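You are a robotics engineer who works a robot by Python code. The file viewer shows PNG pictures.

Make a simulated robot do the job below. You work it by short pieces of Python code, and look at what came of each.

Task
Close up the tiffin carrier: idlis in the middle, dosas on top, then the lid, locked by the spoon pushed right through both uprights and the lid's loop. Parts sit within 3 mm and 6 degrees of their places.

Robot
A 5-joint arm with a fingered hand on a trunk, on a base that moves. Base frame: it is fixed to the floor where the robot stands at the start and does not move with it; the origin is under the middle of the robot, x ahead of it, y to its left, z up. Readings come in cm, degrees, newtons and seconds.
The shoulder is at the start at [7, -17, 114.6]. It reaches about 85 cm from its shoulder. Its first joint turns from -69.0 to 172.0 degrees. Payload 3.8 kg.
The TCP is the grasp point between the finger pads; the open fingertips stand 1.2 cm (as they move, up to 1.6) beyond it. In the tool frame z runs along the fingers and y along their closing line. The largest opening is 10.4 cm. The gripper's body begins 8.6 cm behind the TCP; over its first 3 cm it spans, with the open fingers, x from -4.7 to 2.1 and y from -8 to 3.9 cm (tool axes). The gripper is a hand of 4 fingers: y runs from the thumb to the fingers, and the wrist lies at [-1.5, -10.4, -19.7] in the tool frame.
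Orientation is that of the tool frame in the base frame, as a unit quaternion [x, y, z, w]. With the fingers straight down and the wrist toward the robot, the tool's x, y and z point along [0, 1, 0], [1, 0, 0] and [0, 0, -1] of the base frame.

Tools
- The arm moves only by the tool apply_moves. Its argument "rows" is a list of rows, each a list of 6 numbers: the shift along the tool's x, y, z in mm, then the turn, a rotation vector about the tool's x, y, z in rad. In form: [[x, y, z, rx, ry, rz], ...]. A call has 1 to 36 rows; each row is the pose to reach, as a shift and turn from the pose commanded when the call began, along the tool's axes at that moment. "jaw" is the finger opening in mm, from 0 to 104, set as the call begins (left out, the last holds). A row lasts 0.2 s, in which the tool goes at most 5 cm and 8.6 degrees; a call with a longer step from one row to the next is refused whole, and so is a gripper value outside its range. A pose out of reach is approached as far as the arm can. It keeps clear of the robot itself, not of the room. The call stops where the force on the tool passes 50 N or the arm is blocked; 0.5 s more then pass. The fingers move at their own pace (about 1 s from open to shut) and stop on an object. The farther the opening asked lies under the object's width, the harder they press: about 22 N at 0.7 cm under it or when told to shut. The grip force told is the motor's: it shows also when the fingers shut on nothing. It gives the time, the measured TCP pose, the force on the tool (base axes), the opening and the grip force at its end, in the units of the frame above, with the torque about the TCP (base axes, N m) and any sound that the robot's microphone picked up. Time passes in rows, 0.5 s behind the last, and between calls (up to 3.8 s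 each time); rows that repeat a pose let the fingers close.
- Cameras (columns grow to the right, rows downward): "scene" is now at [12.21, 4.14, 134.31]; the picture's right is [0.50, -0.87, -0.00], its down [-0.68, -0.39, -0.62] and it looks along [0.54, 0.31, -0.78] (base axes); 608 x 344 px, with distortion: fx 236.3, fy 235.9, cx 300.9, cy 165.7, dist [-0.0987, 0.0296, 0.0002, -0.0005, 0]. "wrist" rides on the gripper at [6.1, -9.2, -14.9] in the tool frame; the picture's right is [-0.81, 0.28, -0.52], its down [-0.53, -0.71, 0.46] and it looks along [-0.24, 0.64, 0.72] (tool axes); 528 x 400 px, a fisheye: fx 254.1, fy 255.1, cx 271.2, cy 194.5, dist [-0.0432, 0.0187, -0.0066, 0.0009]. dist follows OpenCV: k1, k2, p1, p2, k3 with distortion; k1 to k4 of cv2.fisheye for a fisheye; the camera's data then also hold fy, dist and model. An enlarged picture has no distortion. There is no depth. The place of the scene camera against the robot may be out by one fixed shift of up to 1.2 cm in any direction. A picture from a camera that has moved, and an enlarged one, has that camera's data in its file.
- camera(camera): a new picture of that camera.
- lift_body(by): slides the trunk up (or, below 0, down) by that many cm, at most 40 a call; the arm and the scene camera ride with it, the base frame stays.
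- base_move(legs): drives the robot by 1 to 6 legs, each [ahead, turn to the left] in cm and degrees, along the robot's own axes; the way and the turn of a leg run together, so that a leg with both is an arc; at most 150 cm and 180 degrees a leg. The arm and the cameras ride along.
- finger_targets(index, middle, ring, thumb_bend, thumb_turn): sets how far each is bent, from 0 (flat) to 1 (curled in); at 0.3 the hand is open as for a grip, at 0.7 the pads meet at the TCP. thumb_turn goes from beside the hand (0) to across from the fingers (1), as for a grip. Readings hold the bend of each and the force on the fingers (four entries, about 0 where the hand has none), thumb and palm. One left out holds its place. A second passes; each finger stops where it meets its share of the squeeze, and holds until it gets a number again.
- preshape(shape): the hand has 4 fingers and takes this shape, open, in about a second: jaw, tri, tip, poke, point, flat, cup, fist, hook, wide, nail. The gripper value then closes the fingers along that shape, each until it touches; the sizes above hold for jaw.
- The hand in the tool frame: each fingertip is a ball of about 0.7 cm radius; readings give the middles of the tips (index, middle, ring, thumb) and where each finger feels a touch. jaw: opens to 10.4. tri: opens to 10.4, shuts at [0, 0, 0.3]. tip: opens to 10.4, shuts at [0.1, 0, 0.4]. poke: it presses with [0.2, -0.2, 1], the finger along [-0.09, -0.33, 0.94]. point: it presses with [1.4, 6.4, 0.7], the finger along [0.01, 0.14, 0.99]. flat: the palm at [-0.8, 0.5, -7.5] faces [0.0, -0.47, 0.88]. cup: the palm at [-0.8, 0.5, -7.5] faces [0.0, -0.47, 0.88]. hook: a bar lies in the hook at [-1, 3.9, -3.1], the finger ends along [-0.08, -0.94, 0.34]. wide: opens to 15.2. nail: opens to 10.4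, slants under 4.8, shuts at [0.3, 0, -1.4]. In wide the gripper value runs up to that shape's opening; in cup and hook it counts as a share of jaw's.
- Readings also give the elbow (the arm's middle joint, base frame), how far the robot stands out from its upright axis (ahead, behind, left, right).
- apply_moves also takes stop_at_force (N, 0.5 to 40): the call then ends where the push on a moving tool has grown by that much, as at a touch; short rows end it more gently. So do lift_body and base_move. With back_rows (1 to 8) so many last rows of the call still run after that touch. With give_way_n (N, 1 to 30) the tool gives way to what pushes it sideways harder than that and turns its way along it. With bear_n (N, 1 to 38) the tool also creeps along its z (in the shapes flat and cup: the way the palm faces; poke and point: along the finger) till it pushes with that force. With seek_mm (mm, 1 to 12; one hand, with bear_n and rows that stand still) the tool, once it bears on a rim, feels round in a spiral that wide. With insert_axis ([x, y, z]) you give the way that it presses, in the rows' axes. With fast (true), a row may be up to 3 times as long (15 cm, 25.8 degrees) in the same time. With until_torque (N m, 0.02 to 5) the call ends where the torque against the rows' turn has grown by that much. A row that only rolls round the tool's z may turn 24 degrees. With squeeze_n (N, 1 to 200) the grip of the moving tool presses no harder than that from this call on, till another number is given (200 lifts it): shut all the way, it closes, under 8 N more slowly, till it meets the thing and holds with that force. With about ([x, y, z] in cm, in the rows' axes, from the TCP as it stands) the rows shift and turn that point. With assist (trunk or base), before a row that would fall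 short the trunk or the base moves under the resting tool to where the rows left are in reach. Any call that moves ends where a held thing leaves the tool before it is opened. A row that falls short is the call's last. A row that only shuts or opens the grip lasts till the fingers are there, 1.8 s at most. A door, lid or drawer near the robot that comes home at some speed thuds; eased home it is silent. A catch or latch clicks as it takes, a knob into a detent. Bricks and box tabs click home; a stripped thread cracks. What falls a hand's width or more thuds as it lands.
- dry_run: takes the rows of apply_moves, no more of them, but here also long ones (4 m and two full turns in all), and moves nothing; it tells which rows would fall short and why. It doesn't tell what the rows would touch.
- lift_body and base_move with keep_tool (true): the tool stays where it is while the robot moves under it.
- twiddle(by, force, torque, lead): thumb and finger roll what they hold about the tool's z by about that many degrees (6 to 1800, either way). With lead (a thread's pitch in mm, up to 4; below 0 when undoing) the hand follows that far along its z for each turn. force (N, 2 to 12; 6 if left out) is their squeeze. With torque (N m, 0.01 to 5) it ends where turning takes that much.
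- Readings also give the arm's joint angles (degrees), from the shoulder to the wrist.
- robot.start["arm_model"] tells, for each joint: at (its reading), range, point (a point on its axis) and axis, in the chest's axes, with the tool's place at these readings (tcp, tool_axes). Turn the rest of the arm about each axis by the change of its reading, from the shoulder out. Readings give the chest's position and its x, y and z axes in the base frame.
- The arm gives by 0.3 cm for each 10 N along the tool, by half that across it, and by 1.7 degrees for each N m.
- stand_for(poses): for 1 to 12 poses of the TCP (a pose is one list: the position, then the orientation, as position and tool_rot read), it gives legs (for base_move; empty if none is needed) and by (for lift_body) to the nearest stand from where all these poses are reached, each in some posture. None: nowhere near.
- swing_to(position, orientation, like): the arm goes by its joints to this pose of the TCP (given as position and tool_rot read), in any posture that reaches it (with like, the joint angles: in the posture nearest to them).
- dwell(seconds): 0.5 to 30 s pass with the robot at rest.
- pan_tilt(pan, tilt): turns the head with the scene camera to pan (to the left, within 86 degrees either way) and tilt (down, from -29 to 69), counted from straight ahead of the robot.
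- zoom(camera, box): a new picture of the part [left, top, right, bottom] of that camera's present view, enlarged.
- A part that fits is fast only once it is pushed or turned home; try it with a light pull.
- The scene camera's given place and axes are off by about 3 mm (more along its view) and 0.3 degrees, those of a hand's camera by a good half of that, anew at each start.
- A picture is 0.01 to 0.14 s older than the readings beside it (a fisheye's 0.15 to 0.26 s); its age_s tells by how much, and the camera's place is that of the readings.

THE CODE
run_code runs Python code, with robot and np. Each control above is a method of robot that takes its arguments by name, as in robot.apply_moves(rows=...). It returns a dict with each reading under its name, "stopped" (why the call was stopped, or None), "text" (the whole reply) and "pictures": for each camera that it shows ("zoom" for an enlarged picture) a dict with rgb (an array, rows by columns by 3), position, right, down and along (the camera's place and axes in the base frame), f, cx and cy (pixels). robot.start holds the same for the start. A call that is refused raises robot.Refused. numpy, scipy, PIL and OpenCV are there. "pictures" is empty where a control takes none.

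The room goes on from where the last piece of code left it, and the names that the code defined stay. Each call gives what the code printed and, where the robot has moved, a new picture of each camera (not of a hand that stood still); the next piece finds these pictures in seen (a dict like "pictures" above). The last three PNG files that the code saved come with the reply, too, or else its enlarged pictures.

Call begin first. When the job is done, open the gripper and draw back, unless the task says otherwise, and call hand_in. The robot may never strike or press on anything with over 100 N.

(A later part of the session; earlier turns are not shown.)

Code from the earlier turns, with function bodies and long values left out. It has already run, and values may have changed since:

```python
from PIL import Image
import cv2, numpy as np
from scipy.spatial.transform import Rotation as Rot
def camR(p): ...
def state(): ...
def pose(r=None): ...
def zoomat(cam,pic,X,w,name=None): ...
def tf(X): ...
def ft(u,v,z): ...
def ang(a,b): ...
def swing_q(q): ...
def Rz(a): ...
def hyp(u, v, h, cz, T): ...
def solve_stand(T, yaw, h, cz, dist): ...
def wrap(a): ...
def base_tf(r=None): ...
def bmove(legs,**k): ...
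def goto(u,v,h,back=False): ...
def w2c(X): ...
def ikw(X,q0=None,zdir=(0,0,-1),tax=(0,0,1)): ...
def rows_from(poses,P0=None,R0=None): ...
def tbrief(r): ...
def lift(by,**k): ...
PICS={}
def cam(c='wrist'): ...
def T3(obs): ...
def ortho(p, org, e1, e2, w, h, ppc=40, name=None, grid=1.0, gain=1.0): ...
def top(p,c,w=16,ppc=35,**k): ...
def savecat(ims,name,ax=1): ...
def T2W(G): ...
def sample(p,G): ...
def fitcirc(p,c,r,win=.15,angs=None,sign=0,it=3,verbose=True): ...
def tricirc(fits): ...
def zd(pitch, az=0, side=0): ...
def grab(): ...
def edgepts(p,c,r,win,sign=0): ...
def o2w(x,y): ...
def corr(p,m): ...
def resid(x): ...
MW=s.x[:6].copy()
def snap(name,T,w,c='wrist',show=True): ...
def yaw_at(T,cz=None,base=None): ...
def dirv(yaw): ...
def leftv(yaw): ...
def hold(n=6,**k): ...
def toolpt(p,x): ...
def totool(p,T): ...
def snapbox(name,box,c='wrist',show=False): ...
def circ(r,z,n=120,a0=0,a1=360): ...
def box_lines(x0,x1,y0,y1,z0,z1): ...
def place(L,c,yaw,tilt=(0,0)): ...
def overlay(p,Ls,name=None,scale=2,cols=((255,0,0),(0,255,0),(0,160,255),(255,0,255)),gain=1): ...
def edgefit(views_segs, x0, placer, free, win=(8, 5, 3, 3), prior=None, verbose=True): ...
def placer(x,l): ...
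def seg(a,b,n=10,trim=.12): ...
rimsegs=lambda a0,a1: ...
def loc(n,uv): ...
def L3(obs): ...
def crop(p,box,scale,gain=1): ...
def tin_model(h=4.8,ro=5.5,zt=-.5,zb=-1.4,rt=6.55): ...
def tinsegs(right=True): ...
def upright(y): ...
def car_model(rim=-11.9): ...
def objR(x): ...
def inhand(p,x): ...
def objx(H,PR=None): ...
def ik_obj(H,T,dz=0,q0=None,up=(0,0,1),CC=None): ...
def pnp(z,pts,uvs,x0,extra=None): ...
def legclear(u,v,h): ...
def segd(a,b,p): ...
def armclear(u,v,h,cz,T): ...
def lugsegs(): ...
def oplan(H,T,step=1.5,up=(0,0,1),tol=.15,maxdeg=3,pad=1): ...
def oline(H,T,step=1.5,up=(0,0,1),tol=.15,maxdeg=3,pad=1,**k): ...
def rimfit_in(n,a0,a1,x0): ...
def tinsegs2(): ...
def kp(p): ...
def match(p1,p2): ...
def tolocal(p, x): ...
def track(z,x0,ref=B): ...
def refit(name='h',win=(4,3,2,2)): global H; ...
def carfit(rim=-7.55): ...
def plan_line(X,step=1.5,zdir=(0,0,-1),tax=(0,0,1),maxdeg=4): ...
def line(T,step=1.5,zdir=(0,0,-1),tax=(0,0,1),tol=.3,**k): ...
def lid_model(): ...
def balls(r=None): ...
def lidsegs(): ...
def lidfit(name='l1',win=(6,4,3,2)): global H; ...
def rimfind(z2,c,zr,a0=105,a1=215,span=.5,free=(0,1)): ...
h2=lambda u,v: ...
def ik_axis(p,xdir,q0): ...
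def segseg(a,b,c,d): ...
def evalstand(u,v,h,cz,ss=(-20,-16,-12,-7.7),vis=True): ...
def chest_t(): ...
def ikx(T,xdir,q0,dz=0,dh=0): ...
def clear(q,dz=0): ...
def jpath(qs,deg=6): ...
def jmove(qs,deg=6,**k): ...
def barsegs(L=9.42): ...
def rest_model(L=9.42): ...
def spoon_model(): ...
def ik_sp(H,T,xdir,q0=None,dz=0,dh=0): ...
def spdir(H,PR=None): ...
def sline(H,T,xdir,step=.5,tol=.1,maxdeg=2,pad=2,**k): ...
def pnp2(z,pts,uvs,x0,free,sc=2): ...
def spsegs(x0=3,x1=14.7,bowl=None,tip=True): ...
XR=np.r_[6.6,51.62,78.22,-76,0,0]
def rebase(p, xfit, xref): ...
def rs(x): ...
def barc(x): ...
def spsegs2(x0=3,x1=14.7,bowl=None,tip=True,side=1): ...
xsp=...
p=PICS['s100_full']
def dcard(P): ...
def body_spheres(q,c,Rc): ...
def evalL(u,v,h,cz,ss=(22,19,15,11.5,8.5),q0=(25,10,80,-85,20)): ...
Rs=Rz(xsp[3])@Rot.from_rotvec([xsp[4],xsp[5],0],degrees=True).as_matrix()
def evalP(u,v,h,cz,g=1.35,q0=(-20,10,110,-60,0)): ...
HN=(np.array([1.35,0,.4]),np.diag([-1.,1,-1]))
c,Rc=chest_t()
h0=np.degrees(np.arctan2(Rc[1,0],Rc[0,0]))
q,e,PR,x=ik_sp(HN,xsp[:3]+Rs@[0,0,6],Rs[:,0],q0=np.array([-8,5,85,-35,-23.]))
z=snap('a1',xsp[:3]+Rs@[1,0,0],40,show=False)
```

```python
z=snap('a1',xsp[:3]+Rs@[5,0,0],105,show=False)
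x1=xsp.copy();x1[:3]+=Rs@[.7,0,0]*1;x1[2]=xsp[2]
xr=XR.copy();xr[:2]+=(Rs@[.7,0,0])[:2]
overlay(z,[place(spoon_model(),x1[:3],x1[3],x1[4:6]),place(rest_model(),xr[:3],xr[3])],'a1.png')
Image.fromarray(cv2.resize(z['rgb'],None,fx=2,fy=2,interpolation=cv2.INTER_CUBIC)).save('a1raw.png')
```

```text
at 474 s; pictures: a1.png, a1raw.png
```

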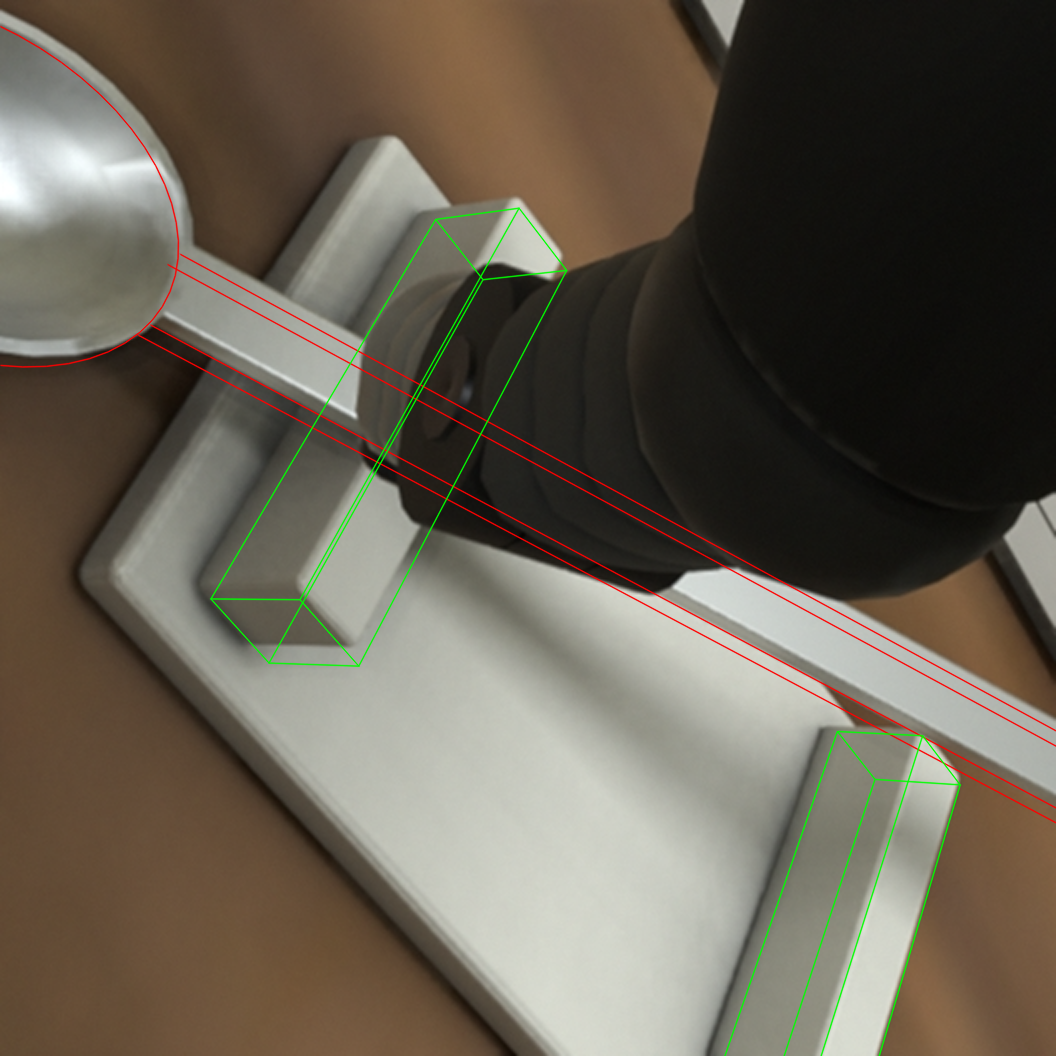

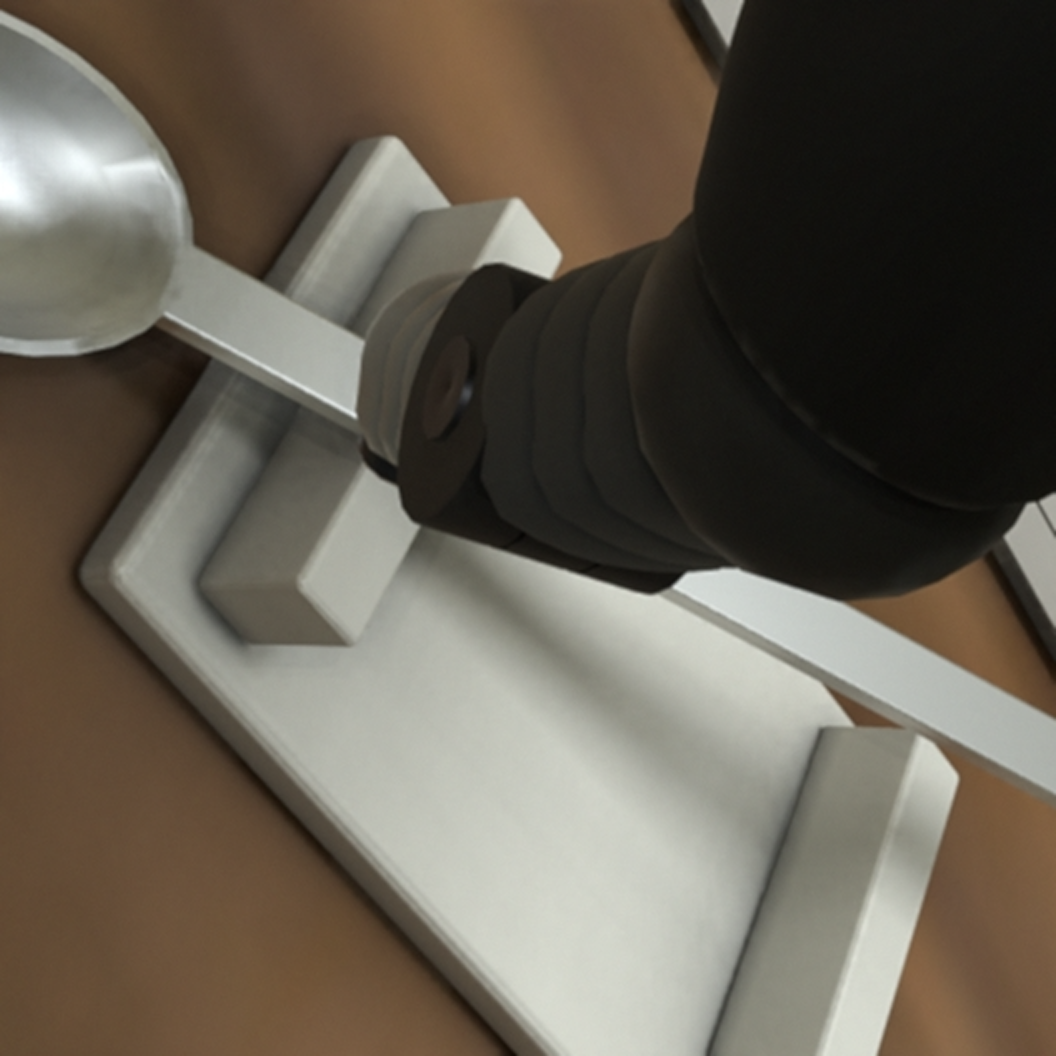

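```python
def objRt(x): return Rz(x[3])@Rot.from_rotvec([x[4],x[5],0],degrees=True).as_matrix()
x1=xsp.copy();x1[:2]+=(Rs@[.8,.2,0])[:2]
zn=snap('a1n',x1[:3]+Rs@[-1,0,0],88,show=False);zt=snap('a1t',x1[:3]+Rs@[12,0,0],88,show=False)
xr=XR.copy();xr[:2]+=(Rs@[.8,.2,0])[:2]
xr1=pnp2(PICS['a1'],[(.78,-2.5,-.15),(1.78,-2.5,-.15),(.78,2.5,-.15),(1.78,2.5,-.15),(10.2,2.5,-.15),(11.2,2.5,-.15)],[(300,583),(353,646),(516,197),(565,257),(916,729),(961,777)],xr,[0,1,2,3])
xr2=pnp2(PICS['a1'],[(.78,-2.5,-.15),(1.78,-2.5,-.15),(.78,2.5,-.15),(1.78,2.5,-.15),(10.2,2.5,-.15),(11.2,2.5,-.15)],[(300,583),(353,646),(516,197),(565,257),(916,729),(961,777)],xr,[0,1,3])
V=[(zn,spsegs2(.3,2.3,bowl=(25,335),tip=False)),(zt,spsegs2(9.5,14.7))]
xa=edgefit(V,x1,placer,[0,1,3],win=(12,8,5,3))
xb=edgefit(V,xa,placer,[0,1,2,3,5],win=(5,3,3))
savecat([overlay(z_,[place(spoon_model(),xb[:3],xb[3],xb[4:6])],scale=1.5) for z_ in (zn,zt)],'fit.png')
```

```text
pnp [  6.973  51.148  78.203 -76.391   0.      0.   ] [-1.4 -0.8  1.3  1.3  0.9 -0.8  0.   0.6  1.5 -0.6 -2.3  0.3]
pnp [  6.959  51.159  78.22  -76.384   0.      0.   ] [-1.5 -0.8  1.2  1.4  0.9 -1.   0.   0.4  1.7 -0.5 -2.1  0.3]
fit [  5.591  52.631  77.217 -65.494  -5.419 -19.756] mad 0.23 n 92
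fit [  5.515  52.658  77.349 -65.292  -5.419 -19.34 ] mad 0.03 n 92
at 474 s; pictures: fit.png
```

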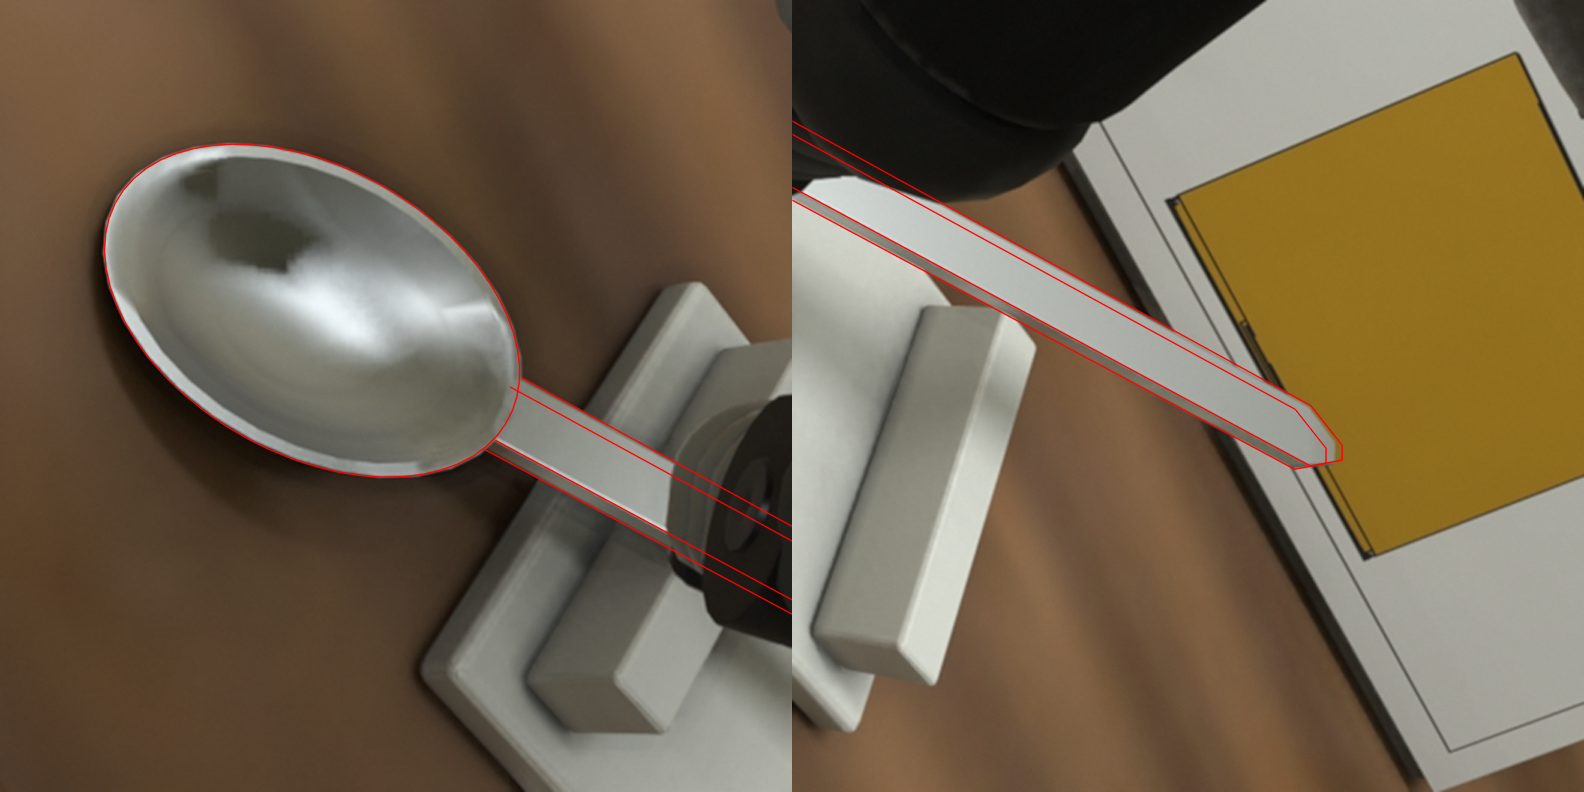

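```python
xsp=xb.copy();Rs=objRt(xsp);XR1=xr1.copy()
for y in (-2.5,0,2.5): print('bar edge in spoon frame',(placer(XR1,np.array([[.78,y,-.15]]))[0]-xsp[:3])@Rs)
hold(4,jaw=24)
sline(HN,xsp[:3]+Rs@[0,0,2.5],Rs[:,0],step=1.0)
def fitsp(name,x0,free=(0,1,2,3,5),win=(10,6,4,3),hs=(.3,1.2),ts=9.5,show=True,bowl=(25,335)):
    R=objRt(x0)
    zn=snap(name+'n',x0[:3]+R@[-.6,0,0],100,show=False);zt=snap(name+'t',x0[:3]+R@[11.5,0,0],88,show=False)
    V=[(zn,spsegs2(*hs,bowl=bowl,tip=False)),(zt,spsegs2(ts,14.7))]
    x=edgefit(V,x0,placer,[0,1,3],win=win[:2],verbose=False)
    x=edgefit(V,x,placer,free,win=win[1:])
    h=inhand(zn,x);d=h[1][:,0]
    print(' neck in tool',h[0].round(2),'axis',d.round(3),'at x=0:',(h[0]-d*h[0][0]/d[0]).round(2),'roll %.1f'%np.degrees(np.arcsin(h[1][2,1])))
    if show: savecat([overlay(z_,[place(spoon_model(),x[:3],x[3],x[4:6]),balls()],scale=1.5) for z_ in (zn,zt)],'fit.png')
    return x,h
xc,hc=fitsp('a2',xsp)
```

```text
bar edge in spoon frame [ 2.34  -1.931 -0.265]
bar edge in spoon frame [ 2.833  0.519 -0.197]
bar edge in spoon frame [ 3.326  2.969 -0.129]
t 475.3 T [ 5.421 54.27  83.65 ] yaw 25.4 tilt 19.6 F [0.4, 0.4, -0.4] M [-0.02, -0.03, 0.01] gap 2.47 gf 0.2 q [-8.4, 5.8, 88.0, -38.7, -22.0] cz 144.61 elb [-34.  51. 111.] stop None
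    mean force [-0.08, -0.07, -0.32]
   ff [0.1, 0.1, 0.0, 0.0, 0.0, 0.0] tips [[0.8, 1.9, 0.4], [-0.91, 1.89, 0.39], [-2.49, -0.66, -5.46], [-0.02, -2.0, 0.31]]
t 476.7 T [ 5.958 52.405 80.67 ] yaw 24.3 tilt 19.8 F [-0.3, 0.3, -0.6] M [-0.03, 0.0, 0.01] gap 2.47 gf 0.1 q [-4.3, 7.0, 78.7, -37.2, -21.5] cz 144.61 elb [-31.  51. 111.] stop None
    mean force [0.32, -0.02, -0.22]
   obj [  5.44   53.422  79.845 -65.043  -3.828 -19.415]
fit [  5.462  52.671  77.409 -65.247  -5.419 -19.239] mad 0.06 n 92
 neck in tool [ 1.51 -0.13  2.94] axis [-1.     0.001  0.003] at x=0: [ 0.   -0.13  2.95] roll 1.6
at 477 s; pictures: scene, wrist, fit.png
```

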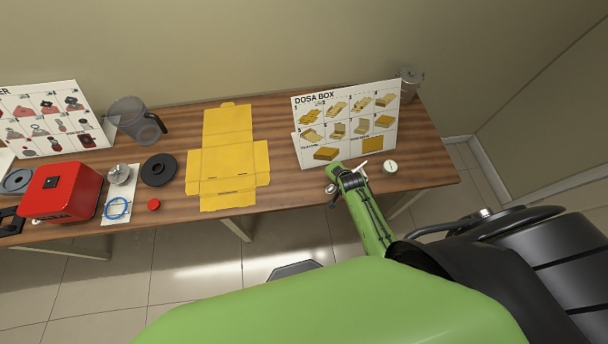

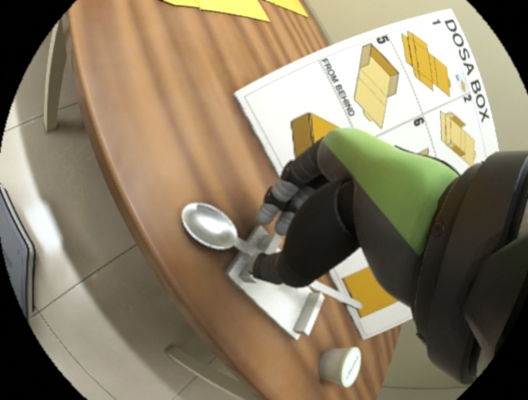

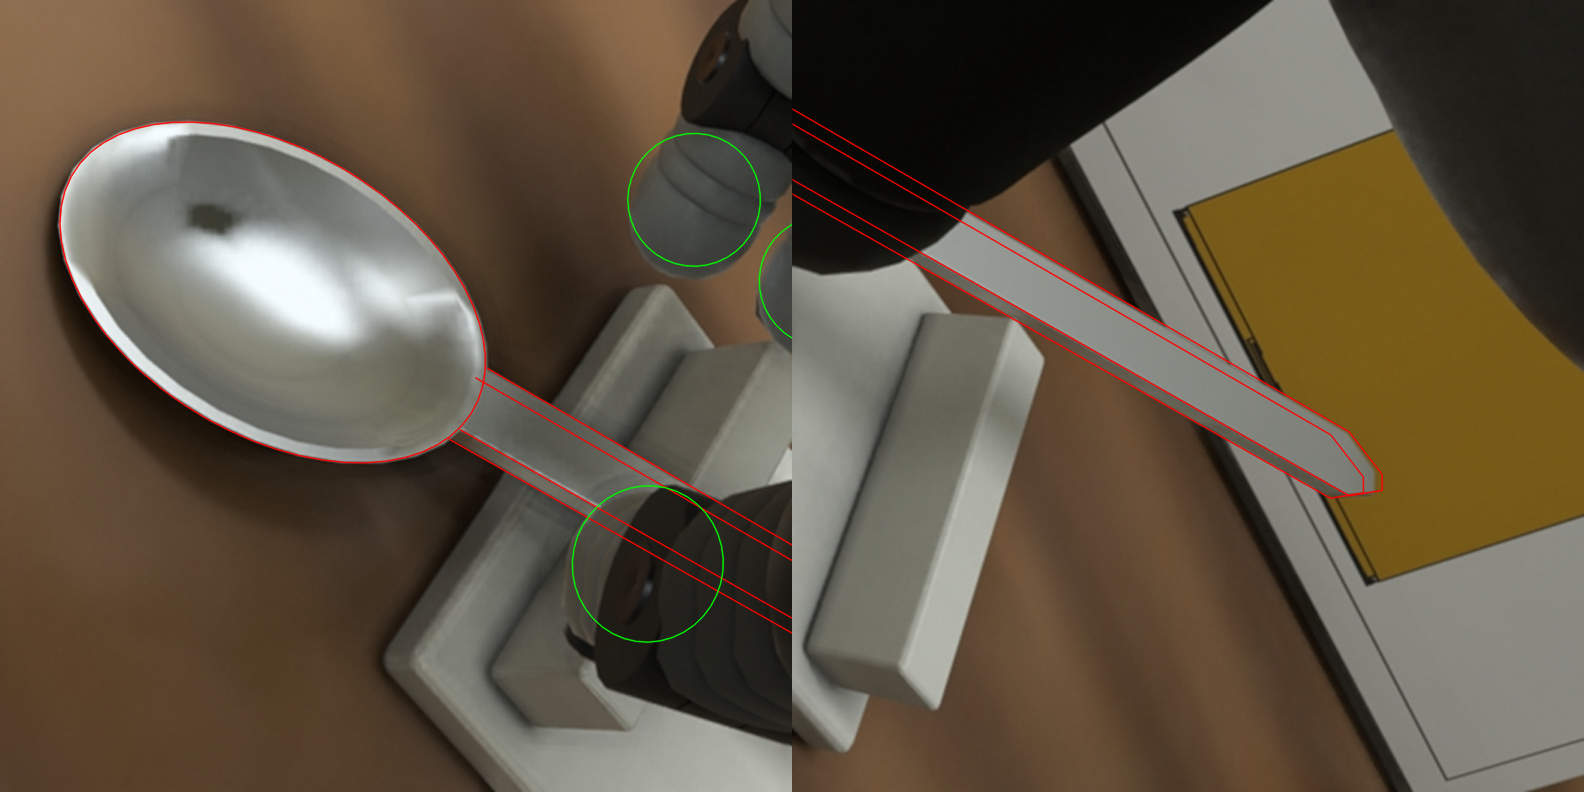

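```python
xsp=xc.copy();Rs=objRt(xsp)
HN=(np.array([1.25,-.05,.6]),np.diag([-1.,1,-1]))
r=sline(HN,xsp[:3],Rs[:,0],step=.4,stop_at_force=3)
print(r['finger forces'],r['fingertips'])
xd,hd=fitsp('a3',xsp,ts=10.5)
```

```text
t 478.5 T [ 6.099 51.922 78.3  ] yaw 24.1 tilt 20.1 F [-0.1, 0.3, -0.6] M [0.0, -0.04, 0.01] gap 2.46 gf 0.1 q [-1.9, 7.0, 71.3, -33.3, -21.9] cz 144.61 elb [-29.  51. 111.] stop None
    mean force [-0.36, 0.36, 0.07]
   obj [  5.576  52.76   77.326 -65.043  -5.099 -19.43 ]
[0.1, 0.1, 0.0, 0.0, 0.1, 0.1] [[0.8, 1.9, 0.4], [-0.91, 1.89, 0.39], [-2.49, -0.66, -5.46], [-0.02, -2.0, 0.31]]
fit [  5.735  52.544  77.178 -65.898  -5.419 -20.024] mad 0.24 n 83
 neck in tool [1.05 0.02 0.82] axis [-1.    -0.013 -0.009] at x=0: [0.   0.01 0.81] roll 0.6
at 479 s; pictures: scene, wrist, fit.png
```

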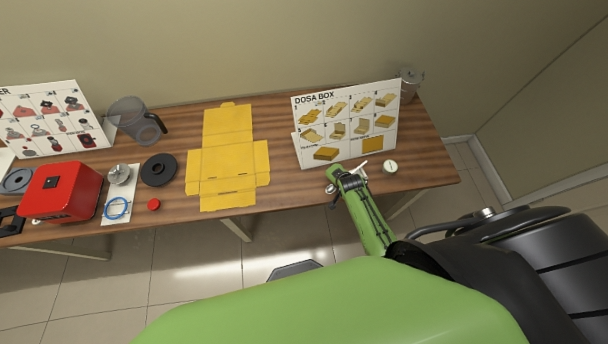

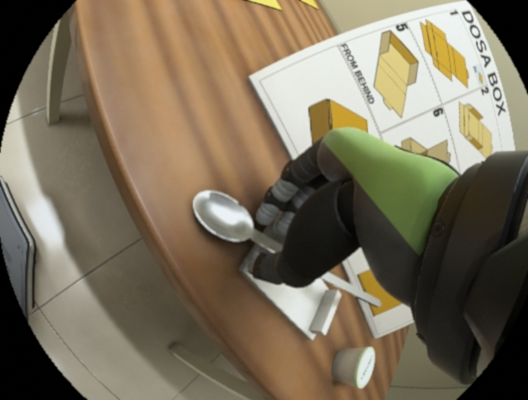

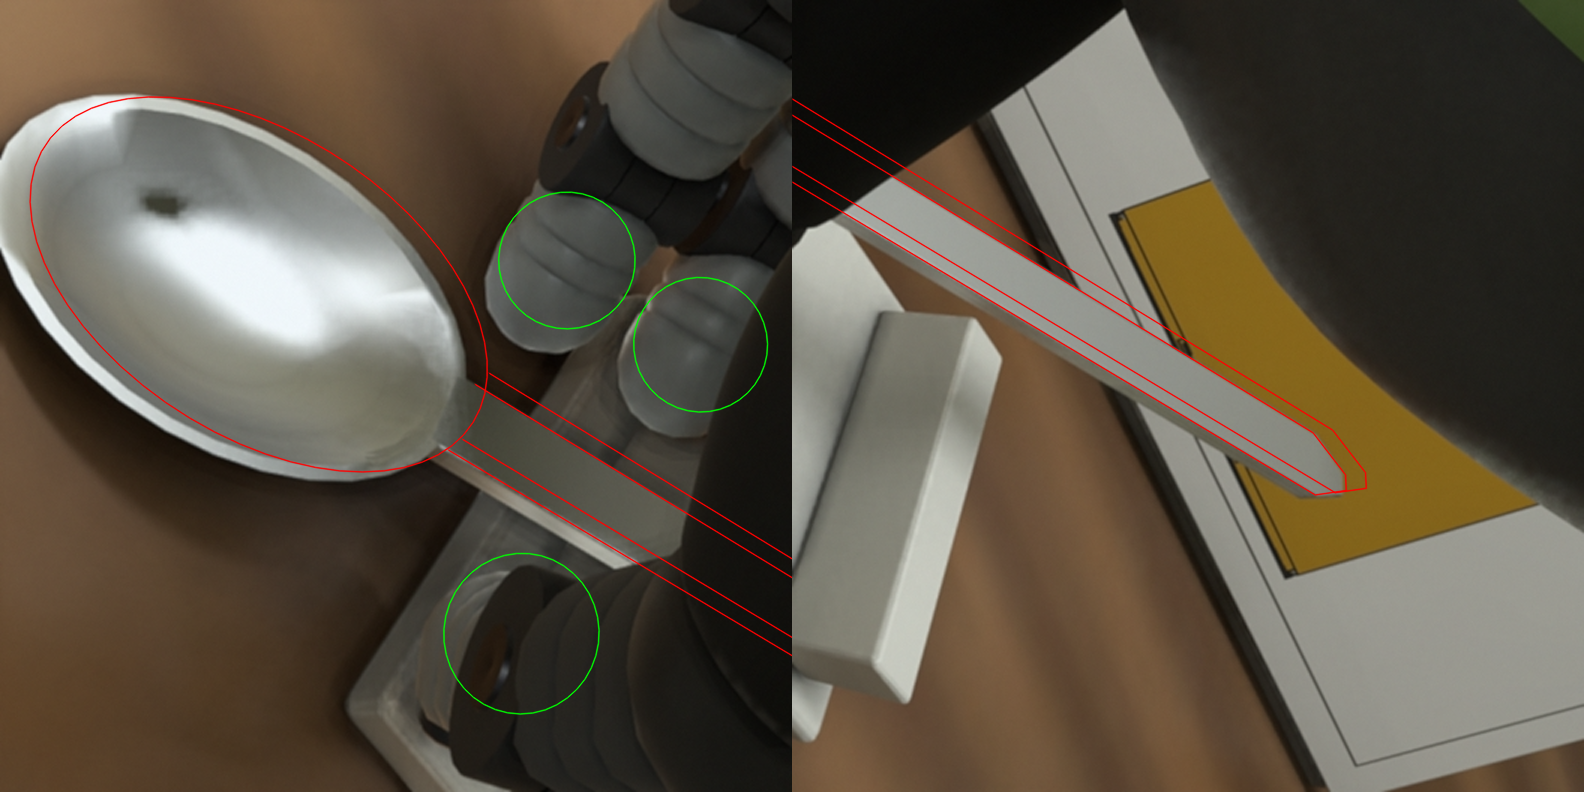

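```python
print('MW',MW)
# mount from a reply whose picture and readings belong together
r0=state();p0=r0['pictures']['wrist'];P0,R0=pose(r0)
MP=R0.T@(np.array(p0['position'])-P0);MR=R0.T@Rot.from_matrix(camR(p0)).as_matrix();print(MP,MR.T)
s0=robot.start;P1,R1=np.array(s0['position']),Rot.from_quat(s0['tool_rot']).as_matrix();p1=s0['pictures']['wrist']
MP1=R1.T@(np.array(p1['position'])-P1);MR1=R1.T@Rot.from_matrix(camR(p1)).as_matrix();print(MP1,np.degrees(Rot.from_matrix(MR.T@MR1).as_rotvec()))
for i in range(3):
    p=cam('wrist');print(p['position'],p['along'],p.get('age_s'))
print(p0['position'],p0['along'])
print(r0['tool_rot'],[k for k in p])
```

```text
MW [ 0.073  0.246  0.099 -0.327 -0.353  0.043]
Traceback (most recent call last):
  File "code124", line 4, in <module>
    r0=state();p0=r0['pictures']['wrist'];P0,R0=pose(r0)
                  ~~~~~~~~~~~~~~^^^^^^^^^
KeyError: 'wrist'
at 479 s; pictures: none, as the robot has not moved
```

```python
s0=robot.start;P1,R1=np.array(s0['position']),Rot.from_quat(s0['tool_rot']).as_matrix();p1=s0['pictures']['wrist']
MP1=R1.T@(np.array(p1['position'])-P1);MR1=R1.T@Rot.from_matrix(camR(p1)).as_matrix();print(MP1,'\n',MR1.T)
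Ms=[]
for n,p in PICS.items():
    if n.endswith('_full') and p.get('model')=='fisheye' and 'tool' in p:
        P,R=p['tool'];Rc=Rot.from_matrix(camR(p)).as_matrix()
        Ms.append(np.r_[R.T@(p['position']-P),np.degrees(Rot.from_matrix(MR1.T@R.T@Rc).as_rotvec())]);print(n,Ms[-1].round(2))
rr=robot.camera(camera='wrist');print([k for k in rr]);print(rr['text'][:600])
```

```text
[  6.007  -9.12  -14.903] 
 [[-0.811  0.276 -0.516]
 [-0.533 -0.713  0.457]
 [-0.242  0.645  0.725]]
g1_full [  5.93  -9.25 -14.78  -0.2   -0.27  -0.01]
g2_full [  5.98  -9.4  -14.49  -0.2   -0.27   0.06]
g3_full [  5.91  -9.36 -14.89  -0.33  -0.27   0.1 ]
g4_full [  5.94  -9.3  -14.72  -0.36  -0.19   0.03]
dosa1_full [  5.84  -9.22 -14.67  -0.39  -0.35   0.04]
k1_full [  5.99  -9.22 -14.65  -0.36  -0.37  -0.07]
dosa2_full [  5.99  -9.22 -14.65  -0.36  -0.37  -0.07]
dosa3_full [  6.11  -9.13 -14.69  -0.54  -0.21  -0.05]
k2_full [  5.87  -9.29 -14.68  -0.42  -0.23  -0.03]
k3_full [  5.87  -9.26 -14.69  -0.42  -0.22  -0.04]
k4_full [  5.9   -9.36 -14.67  -0.29  -0.32   0.19]
legL_full [  5.81  -9.32 -14.89  -0.4   -0.36   0.06]
legR_full [  5.81  -9.32 -14.89  -0.4   -0.36   0.06]
lidx_full [  5.81  -9.32 -14.89  -0.4   -0.36   0.06]
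d1_full [  6.03  -9.19 -14.69  -0.32  -0.32   0.01]
d2_full [  6.11  -9.24 -14.65  -0.38  -0.06   0.02]
d3_full [  6.05  -9.21 -14.71  -0.28  -0.1    0.1 ]
lid4_full [  5.98  -9.33 -14.85  -0.59  -0.27   0.08]
c4_full [  5.9   -9.39 -14.69  -0.36  -0.29   0.06]
k5_full [  5.9   -9.36 -14.67  -0.29  -0.32   0.19]
sp2_full [  5.87  -9.28 -14.6   -0.38  -0.34   0.08]
sp3_full [  5.93  -9.33 -14.71  -0.38  -0.12   0.09]
sp3b_full [  5.93  -9.33 -14.71  -0.38  -0.12   0.09]
sp6_full [  5.96  -9.17 -14.66  -0.47  -0.3   -0.02]
s100_full [  5.96  -9.17 -14.66  -0.47  -0.3   -0.02]
a1_full [  5.94  -9.31 -14.66  -0.46  -0.21  -0.13]
a1n_full [  5.94  -9.31 -14.66  -0.46  -0.21  -0.13]
a1t_full [  5.94  -9.31 -14.66  -0.46  -0.21  -0.13]
a2n_full [  5.93  -9.31 -14.71  -0.43  -0.26   0.02]
a2t_full [  5.93  -9.31 -14.71  -0.43  -0.26   0.02]
a3n_full [  6.    -9.48 -14.63  -0.35  -0.28   0.04]
a3t_full [  6.    -9.48 -14.63  -0.35  -0.28   0.04]
['stopped', 'text', 'taken', 'pictures']
taken
at 479 s; pictures: none, as the robot has not moved
```

```python
Mm=np.mean([m for i,m in enumerate(Ms) if i==0 or abs(m-Ms[i-1]).max()>1e-3],0);print(Mm)
CPT=Mm[:3].copy();CRT=MR1@Rot.from_rotvec(Mm[3:],degrees=True).as_matrix()
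def fixcam(z,praw,PR=None):
    P,R=PR or pose();Rf=Rot.from_matrix(camR(praw)).as_matrix();Rzm=Rot.from_matrix(camR(z)).as_matrix()
    q=dict(z);q['position']=P+R@CPT;q['right'],q['down'],q['along']=(R@CRT@Rf.T@Rzm).T;q['tool']=(P,R);return q
_snap_old=snap
def snap(name,T,w,c='wrist',show=True):
    if c!='wrist': return _snap_old(name,T,w,c,show)
    praw=cam(c);p=fixcam(praw,praw)
    z=fixcam(zoomat(c,p,ft(*T),w,name+'.png' if show else None),praw)
    PICS[name]=z;PICS[name+'_full']=p;return z
def fromtool(h,PR=None):
    # pose vector of a thing held at h
    return objx(h,PR)
def fitsp(name,x0,free=(0,1,2,3,5),win=(24,14,8,4,3),hs=(.3,1.2),ts=10.5,show=True,bowl=(25,335)):
    R=objRt(x0)
    zn=snap(name+'n',x0[:3]+R@[-.8,0,0],110,show=False);zt=snap(name+'t',x0[:3]+R@[12,0,0],88,show=False)
    V=[(zn,spsegs2(*hs,bowl=bowl,tip=False)),(zt,spsegs2(ts,14.7))]
    x=edgefit(V,x0,placer,[0,1,3,5],win=win[:3],verbose=False)
    x=edgefit(V,x,placer,free,win=win[2:])
    h=inhand(zn,x);d=h[1][:,0]
    print(' neck in tool',h[0].round(2),'yaw %.2f pitch(tip up) %.2f'%(np.degrees(np.arcsin(d[1])),-np.degrees(np.arcsin(d[2]))),'at x=0:',(h[0]-d*h[0][0]/d[0]).round(2),'tip',(h[0]+15.5*d).round(2),'roll %.1f'%np.degrees(np.arcsin(h[1][2,1])))
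    if show: savecat([overlay(z_,[place(spoon_model(),x[:3],x[3],x[4:6]),balls()],scale=1.5) for z_ in (zn,zt)],'fit.png')
    return x,h
xd,hd=fitsp('a3',xsp)
xd2,hd2=fitsp('a3',xd,free=(0,1,2,3,4,5),win=(5,5,5,3,3))
```

```text
[  5.94   -9.293 -14.706  -0.374  -0.261   0.036]
fit [  5.494  52.762  77.413 -65.222  -5.419 -19.041] mad 0.26 n 90
 neck in tool [ 1.26 -0.13  0.51] yaw -0.10 pitch(tip up) -0.40 at x=0: [ 0.   -0.13  0.52] tip [-14.24  -0.16   0.62] roll 0.4
fit [  5.477  52.772  77.436 -65.297  -5.932 -18.976] mad 0.26 n 90
 neck in tool [ 1.26 -0.14  0.49] yaw -0.08 pitch(tip up) -0.47 at x=0: [ 0.   -0.15  0.5 ] tip [-14.24  -0.17   0.61] roll 0.9
at 479 s; pictures: fit.png
```

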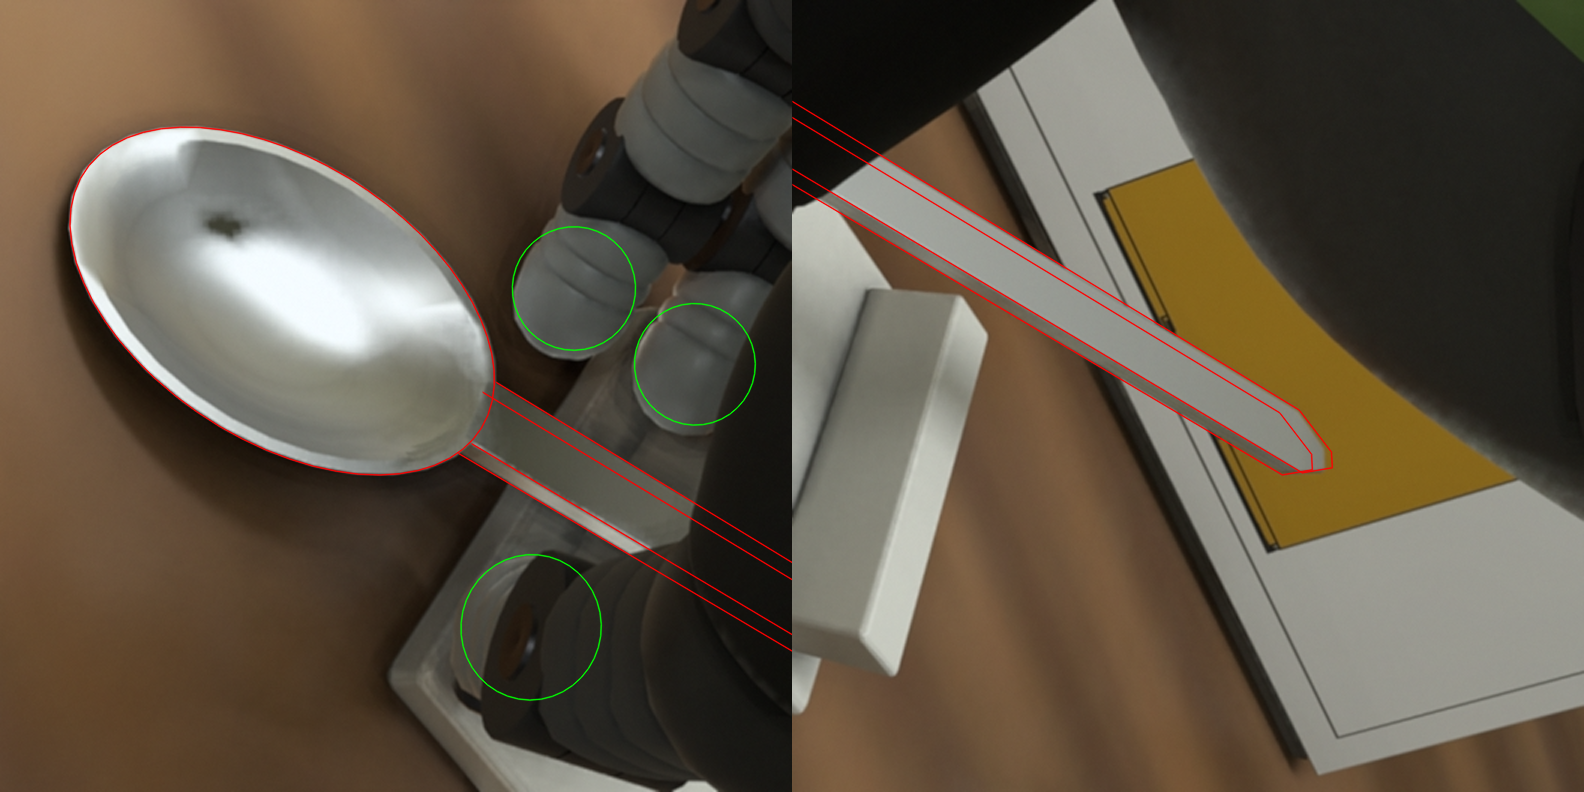

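```python
r=hold(4,jaw=15,squeeze_n=2)
r=hold(4,jaw=10,squeeze_n=2)
xd,hd=fitsp('a4',xd,win=(10,6,4,3,3),hs=(.2,.7),bowl=(40,330))
```

```text
t 480.0 T [ 6.129 51.932 78.3  ] yaw 24.0 tilt 20.1 F [0.9, 1.1, 0.0] M [0.01, -0.01, 0.01] gap 1.67 gf 0.0 q [-1.9, 7.0, 71.3, -33.3, -21.9] cz 144.61 elb [-29.  51. 111.] stop None
    mean force [-0.12, 0.08, 0.0]
   ff [0.0, 0.0, 0.0, 0.1, 0.0, 0.0] tips [[0.82, 1.37, 0.41], [-0.78, 1.32, 0.22], [-2.48, -0.7, -5.78], [0.03, -1.34, 0.29]]
t 481.6 T [ 6.129 51.932 78.3  ] yaw 24.1 tilt 20.1 F [-0.9, 0.1, 0.1] M [0.0, -0.04, 0.0] gap 1.18 gf 0.1 q [-1.9, 7.0, 71.3, -33.3, -21.9] cz 144.61 elb [-29.  51. 111.] stop None
    mean force [-0.12, -0.2, -0.25]
   ff [0.0, 0.2, 0.0, 0.1, 0.0, 0.0] tips [[0.79, 1.23, 0.37], [-0.93, 1.37, 0.38], [-2.52, -0.67, -5.52], [0.05, -1.29, 0.36]]
fit [  5.476  52.932  77.566 -65.249  -5.419 -16.681] mad 0.65 n 111
 neck in tool [ 1.36 -0.12  0.31] yaw -0.03 pitch(tip up) -2.76 at x=0: [ 0.   -0.12  0.38] tip [-14.12  -0.13   1.06] roll 0.4
at 482 s; pictures: scene, wrist, fit.png
```

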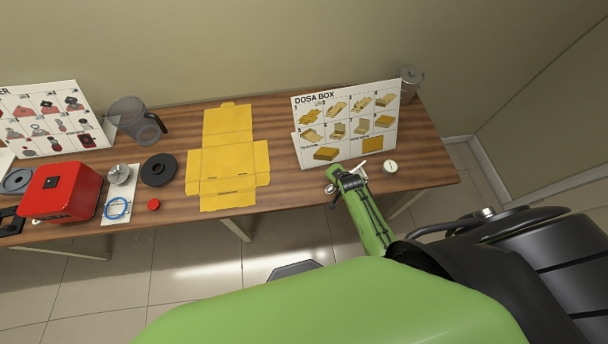

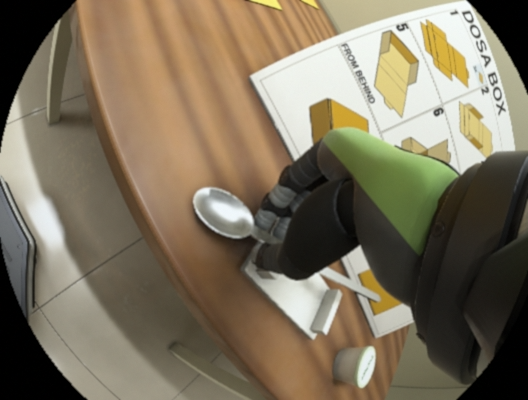

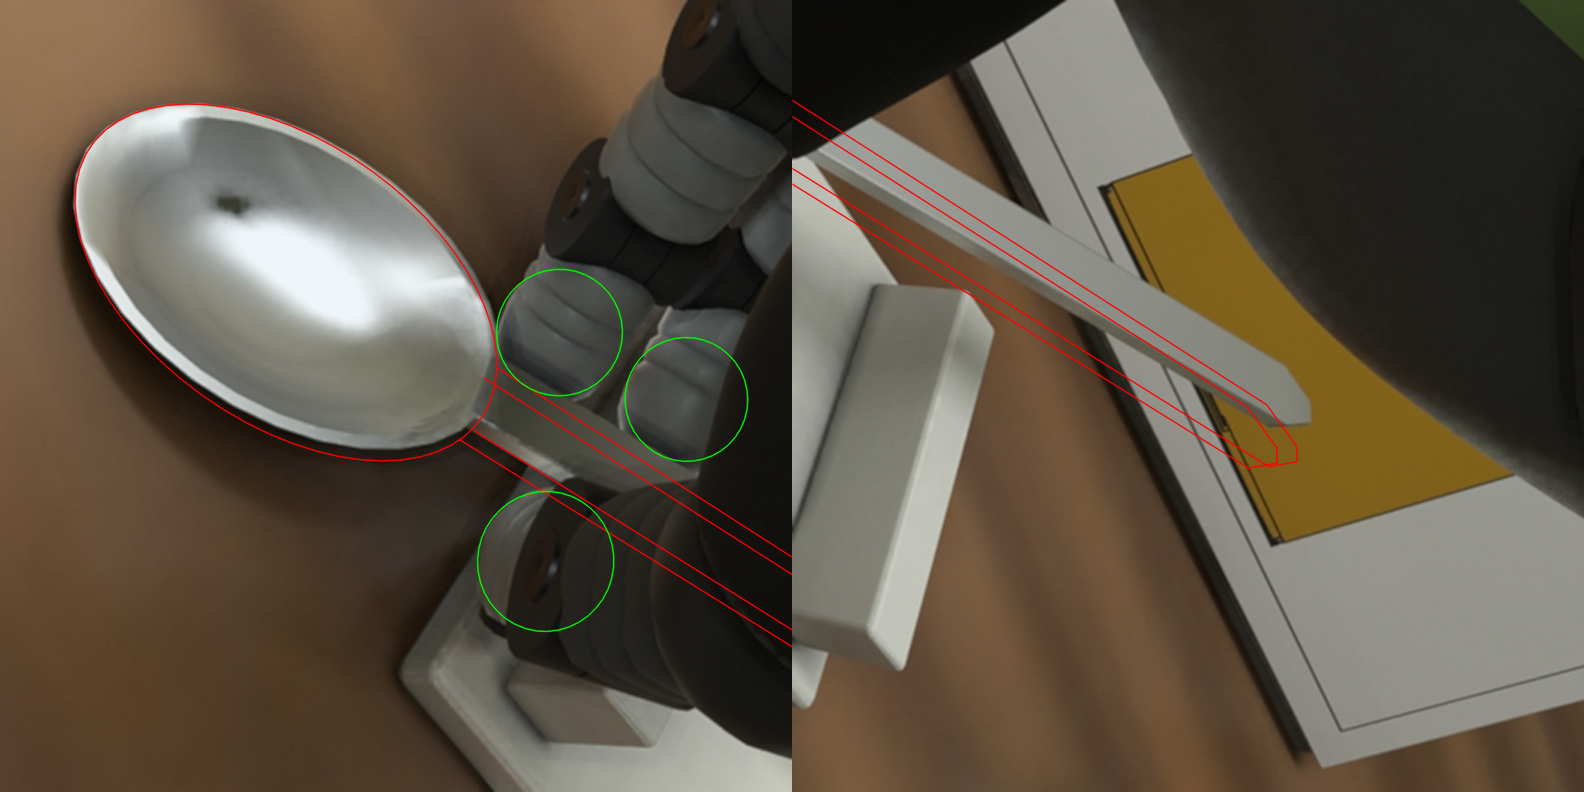

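```python
r=hold(3)
x0=xd2.copy();Rr=objRt(x0);x0[:3]+=Rr@[0,.22,0];x0[3]+=1.2
def fitsp(name,x0,free=(0,1,2,3,5),win=(14,8,4,3),hs=(.2,.7),ts=10.5,show=True,bowl=(50,330),pre=(0,1,3)):
    R=objRt(x0)
    zn=snap(name+'n',x0[:3]+R@[-.8,0,0],110,show=False);zt=snap(name+'t',x0[:3]+R@[12,0,0],88,show=False)
    V=[(zn,spsegs2(*hs,bowl=bowl,tip=False)[2:]),(zt,spsegs2(ts,14.7))]
    x=edgefit(V,x0,placer,pre,win=win[:2],verbose=False)
    x=edgefit(V,x,placer,free,win=win[1:])
    h=inhand(zn,x);d=h[1][:,0]
    print(' neck in tool',h[0].round(2),'yaw %.2f pitch(tip up) %.2f'%(np.degrees(np.arcsin(d[1])),-np.degrees(np.arcsin(d[2]))),'at x=0:',(h[0]-d*h[0][0]/d[0]).round(2),'tip',(h[0]+15.5*d).round(2),'roll %.1f'%np.degrees(np.arcsin(h[1][2,1])))
    if show: savecat([overlay(z_,[place(spoon_model(),x[:3],x[3],x[4:6]),balls()],scale=1.5) for z_ in (zn,zt)],'fit.png')
    return x,h
xe,he=fitsp('a5',x0,free=range(6))
z=snapbox('a5z',[235,205,301,255]);Image.fromarray(cv2.resize(z['rgb'],None,fx=2,fy=2,interpolation=cv2.INTER_CUBIC)).save('close.png')
```

```text
t 482.3 T [ 6.129 51.932 78.3  ] yaw 24.1 tilt 20.1 F [-0.3, -0.5, -0.1] M [-0.01, 0.0, -0.02] gap 1.19 gf 0.0 q [-1.9, 7.0, 71.3, -33.3, -21.9] cz 144.61 elb [-29.  51. 111.] stop None
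    mean force [-0.35, 0.32, -0.12]
   ff [0.1, 0.1, 0.0, 0.0, 0.1, 0.1] tips [[0.79, 1.23, 0.37], [-0.93, 1.37, 0.38], [-2.52, -0.67, -5.52], [0.05, -1.29, 0.36]]
fit [  5.626  52.992  77.53  -65.056  -6.325 -19.742] mad 0.07 n 57
 neck in tool [1.36 0.04 0.33] yaw 0.18 pitch(tip up) 0.31 at x=0: [0.   0.05 0.33] tip [-14.14   0.09   0.25] roll 1.2
at 482 s; pictures: scene, wrist, fit.png, close.png
```

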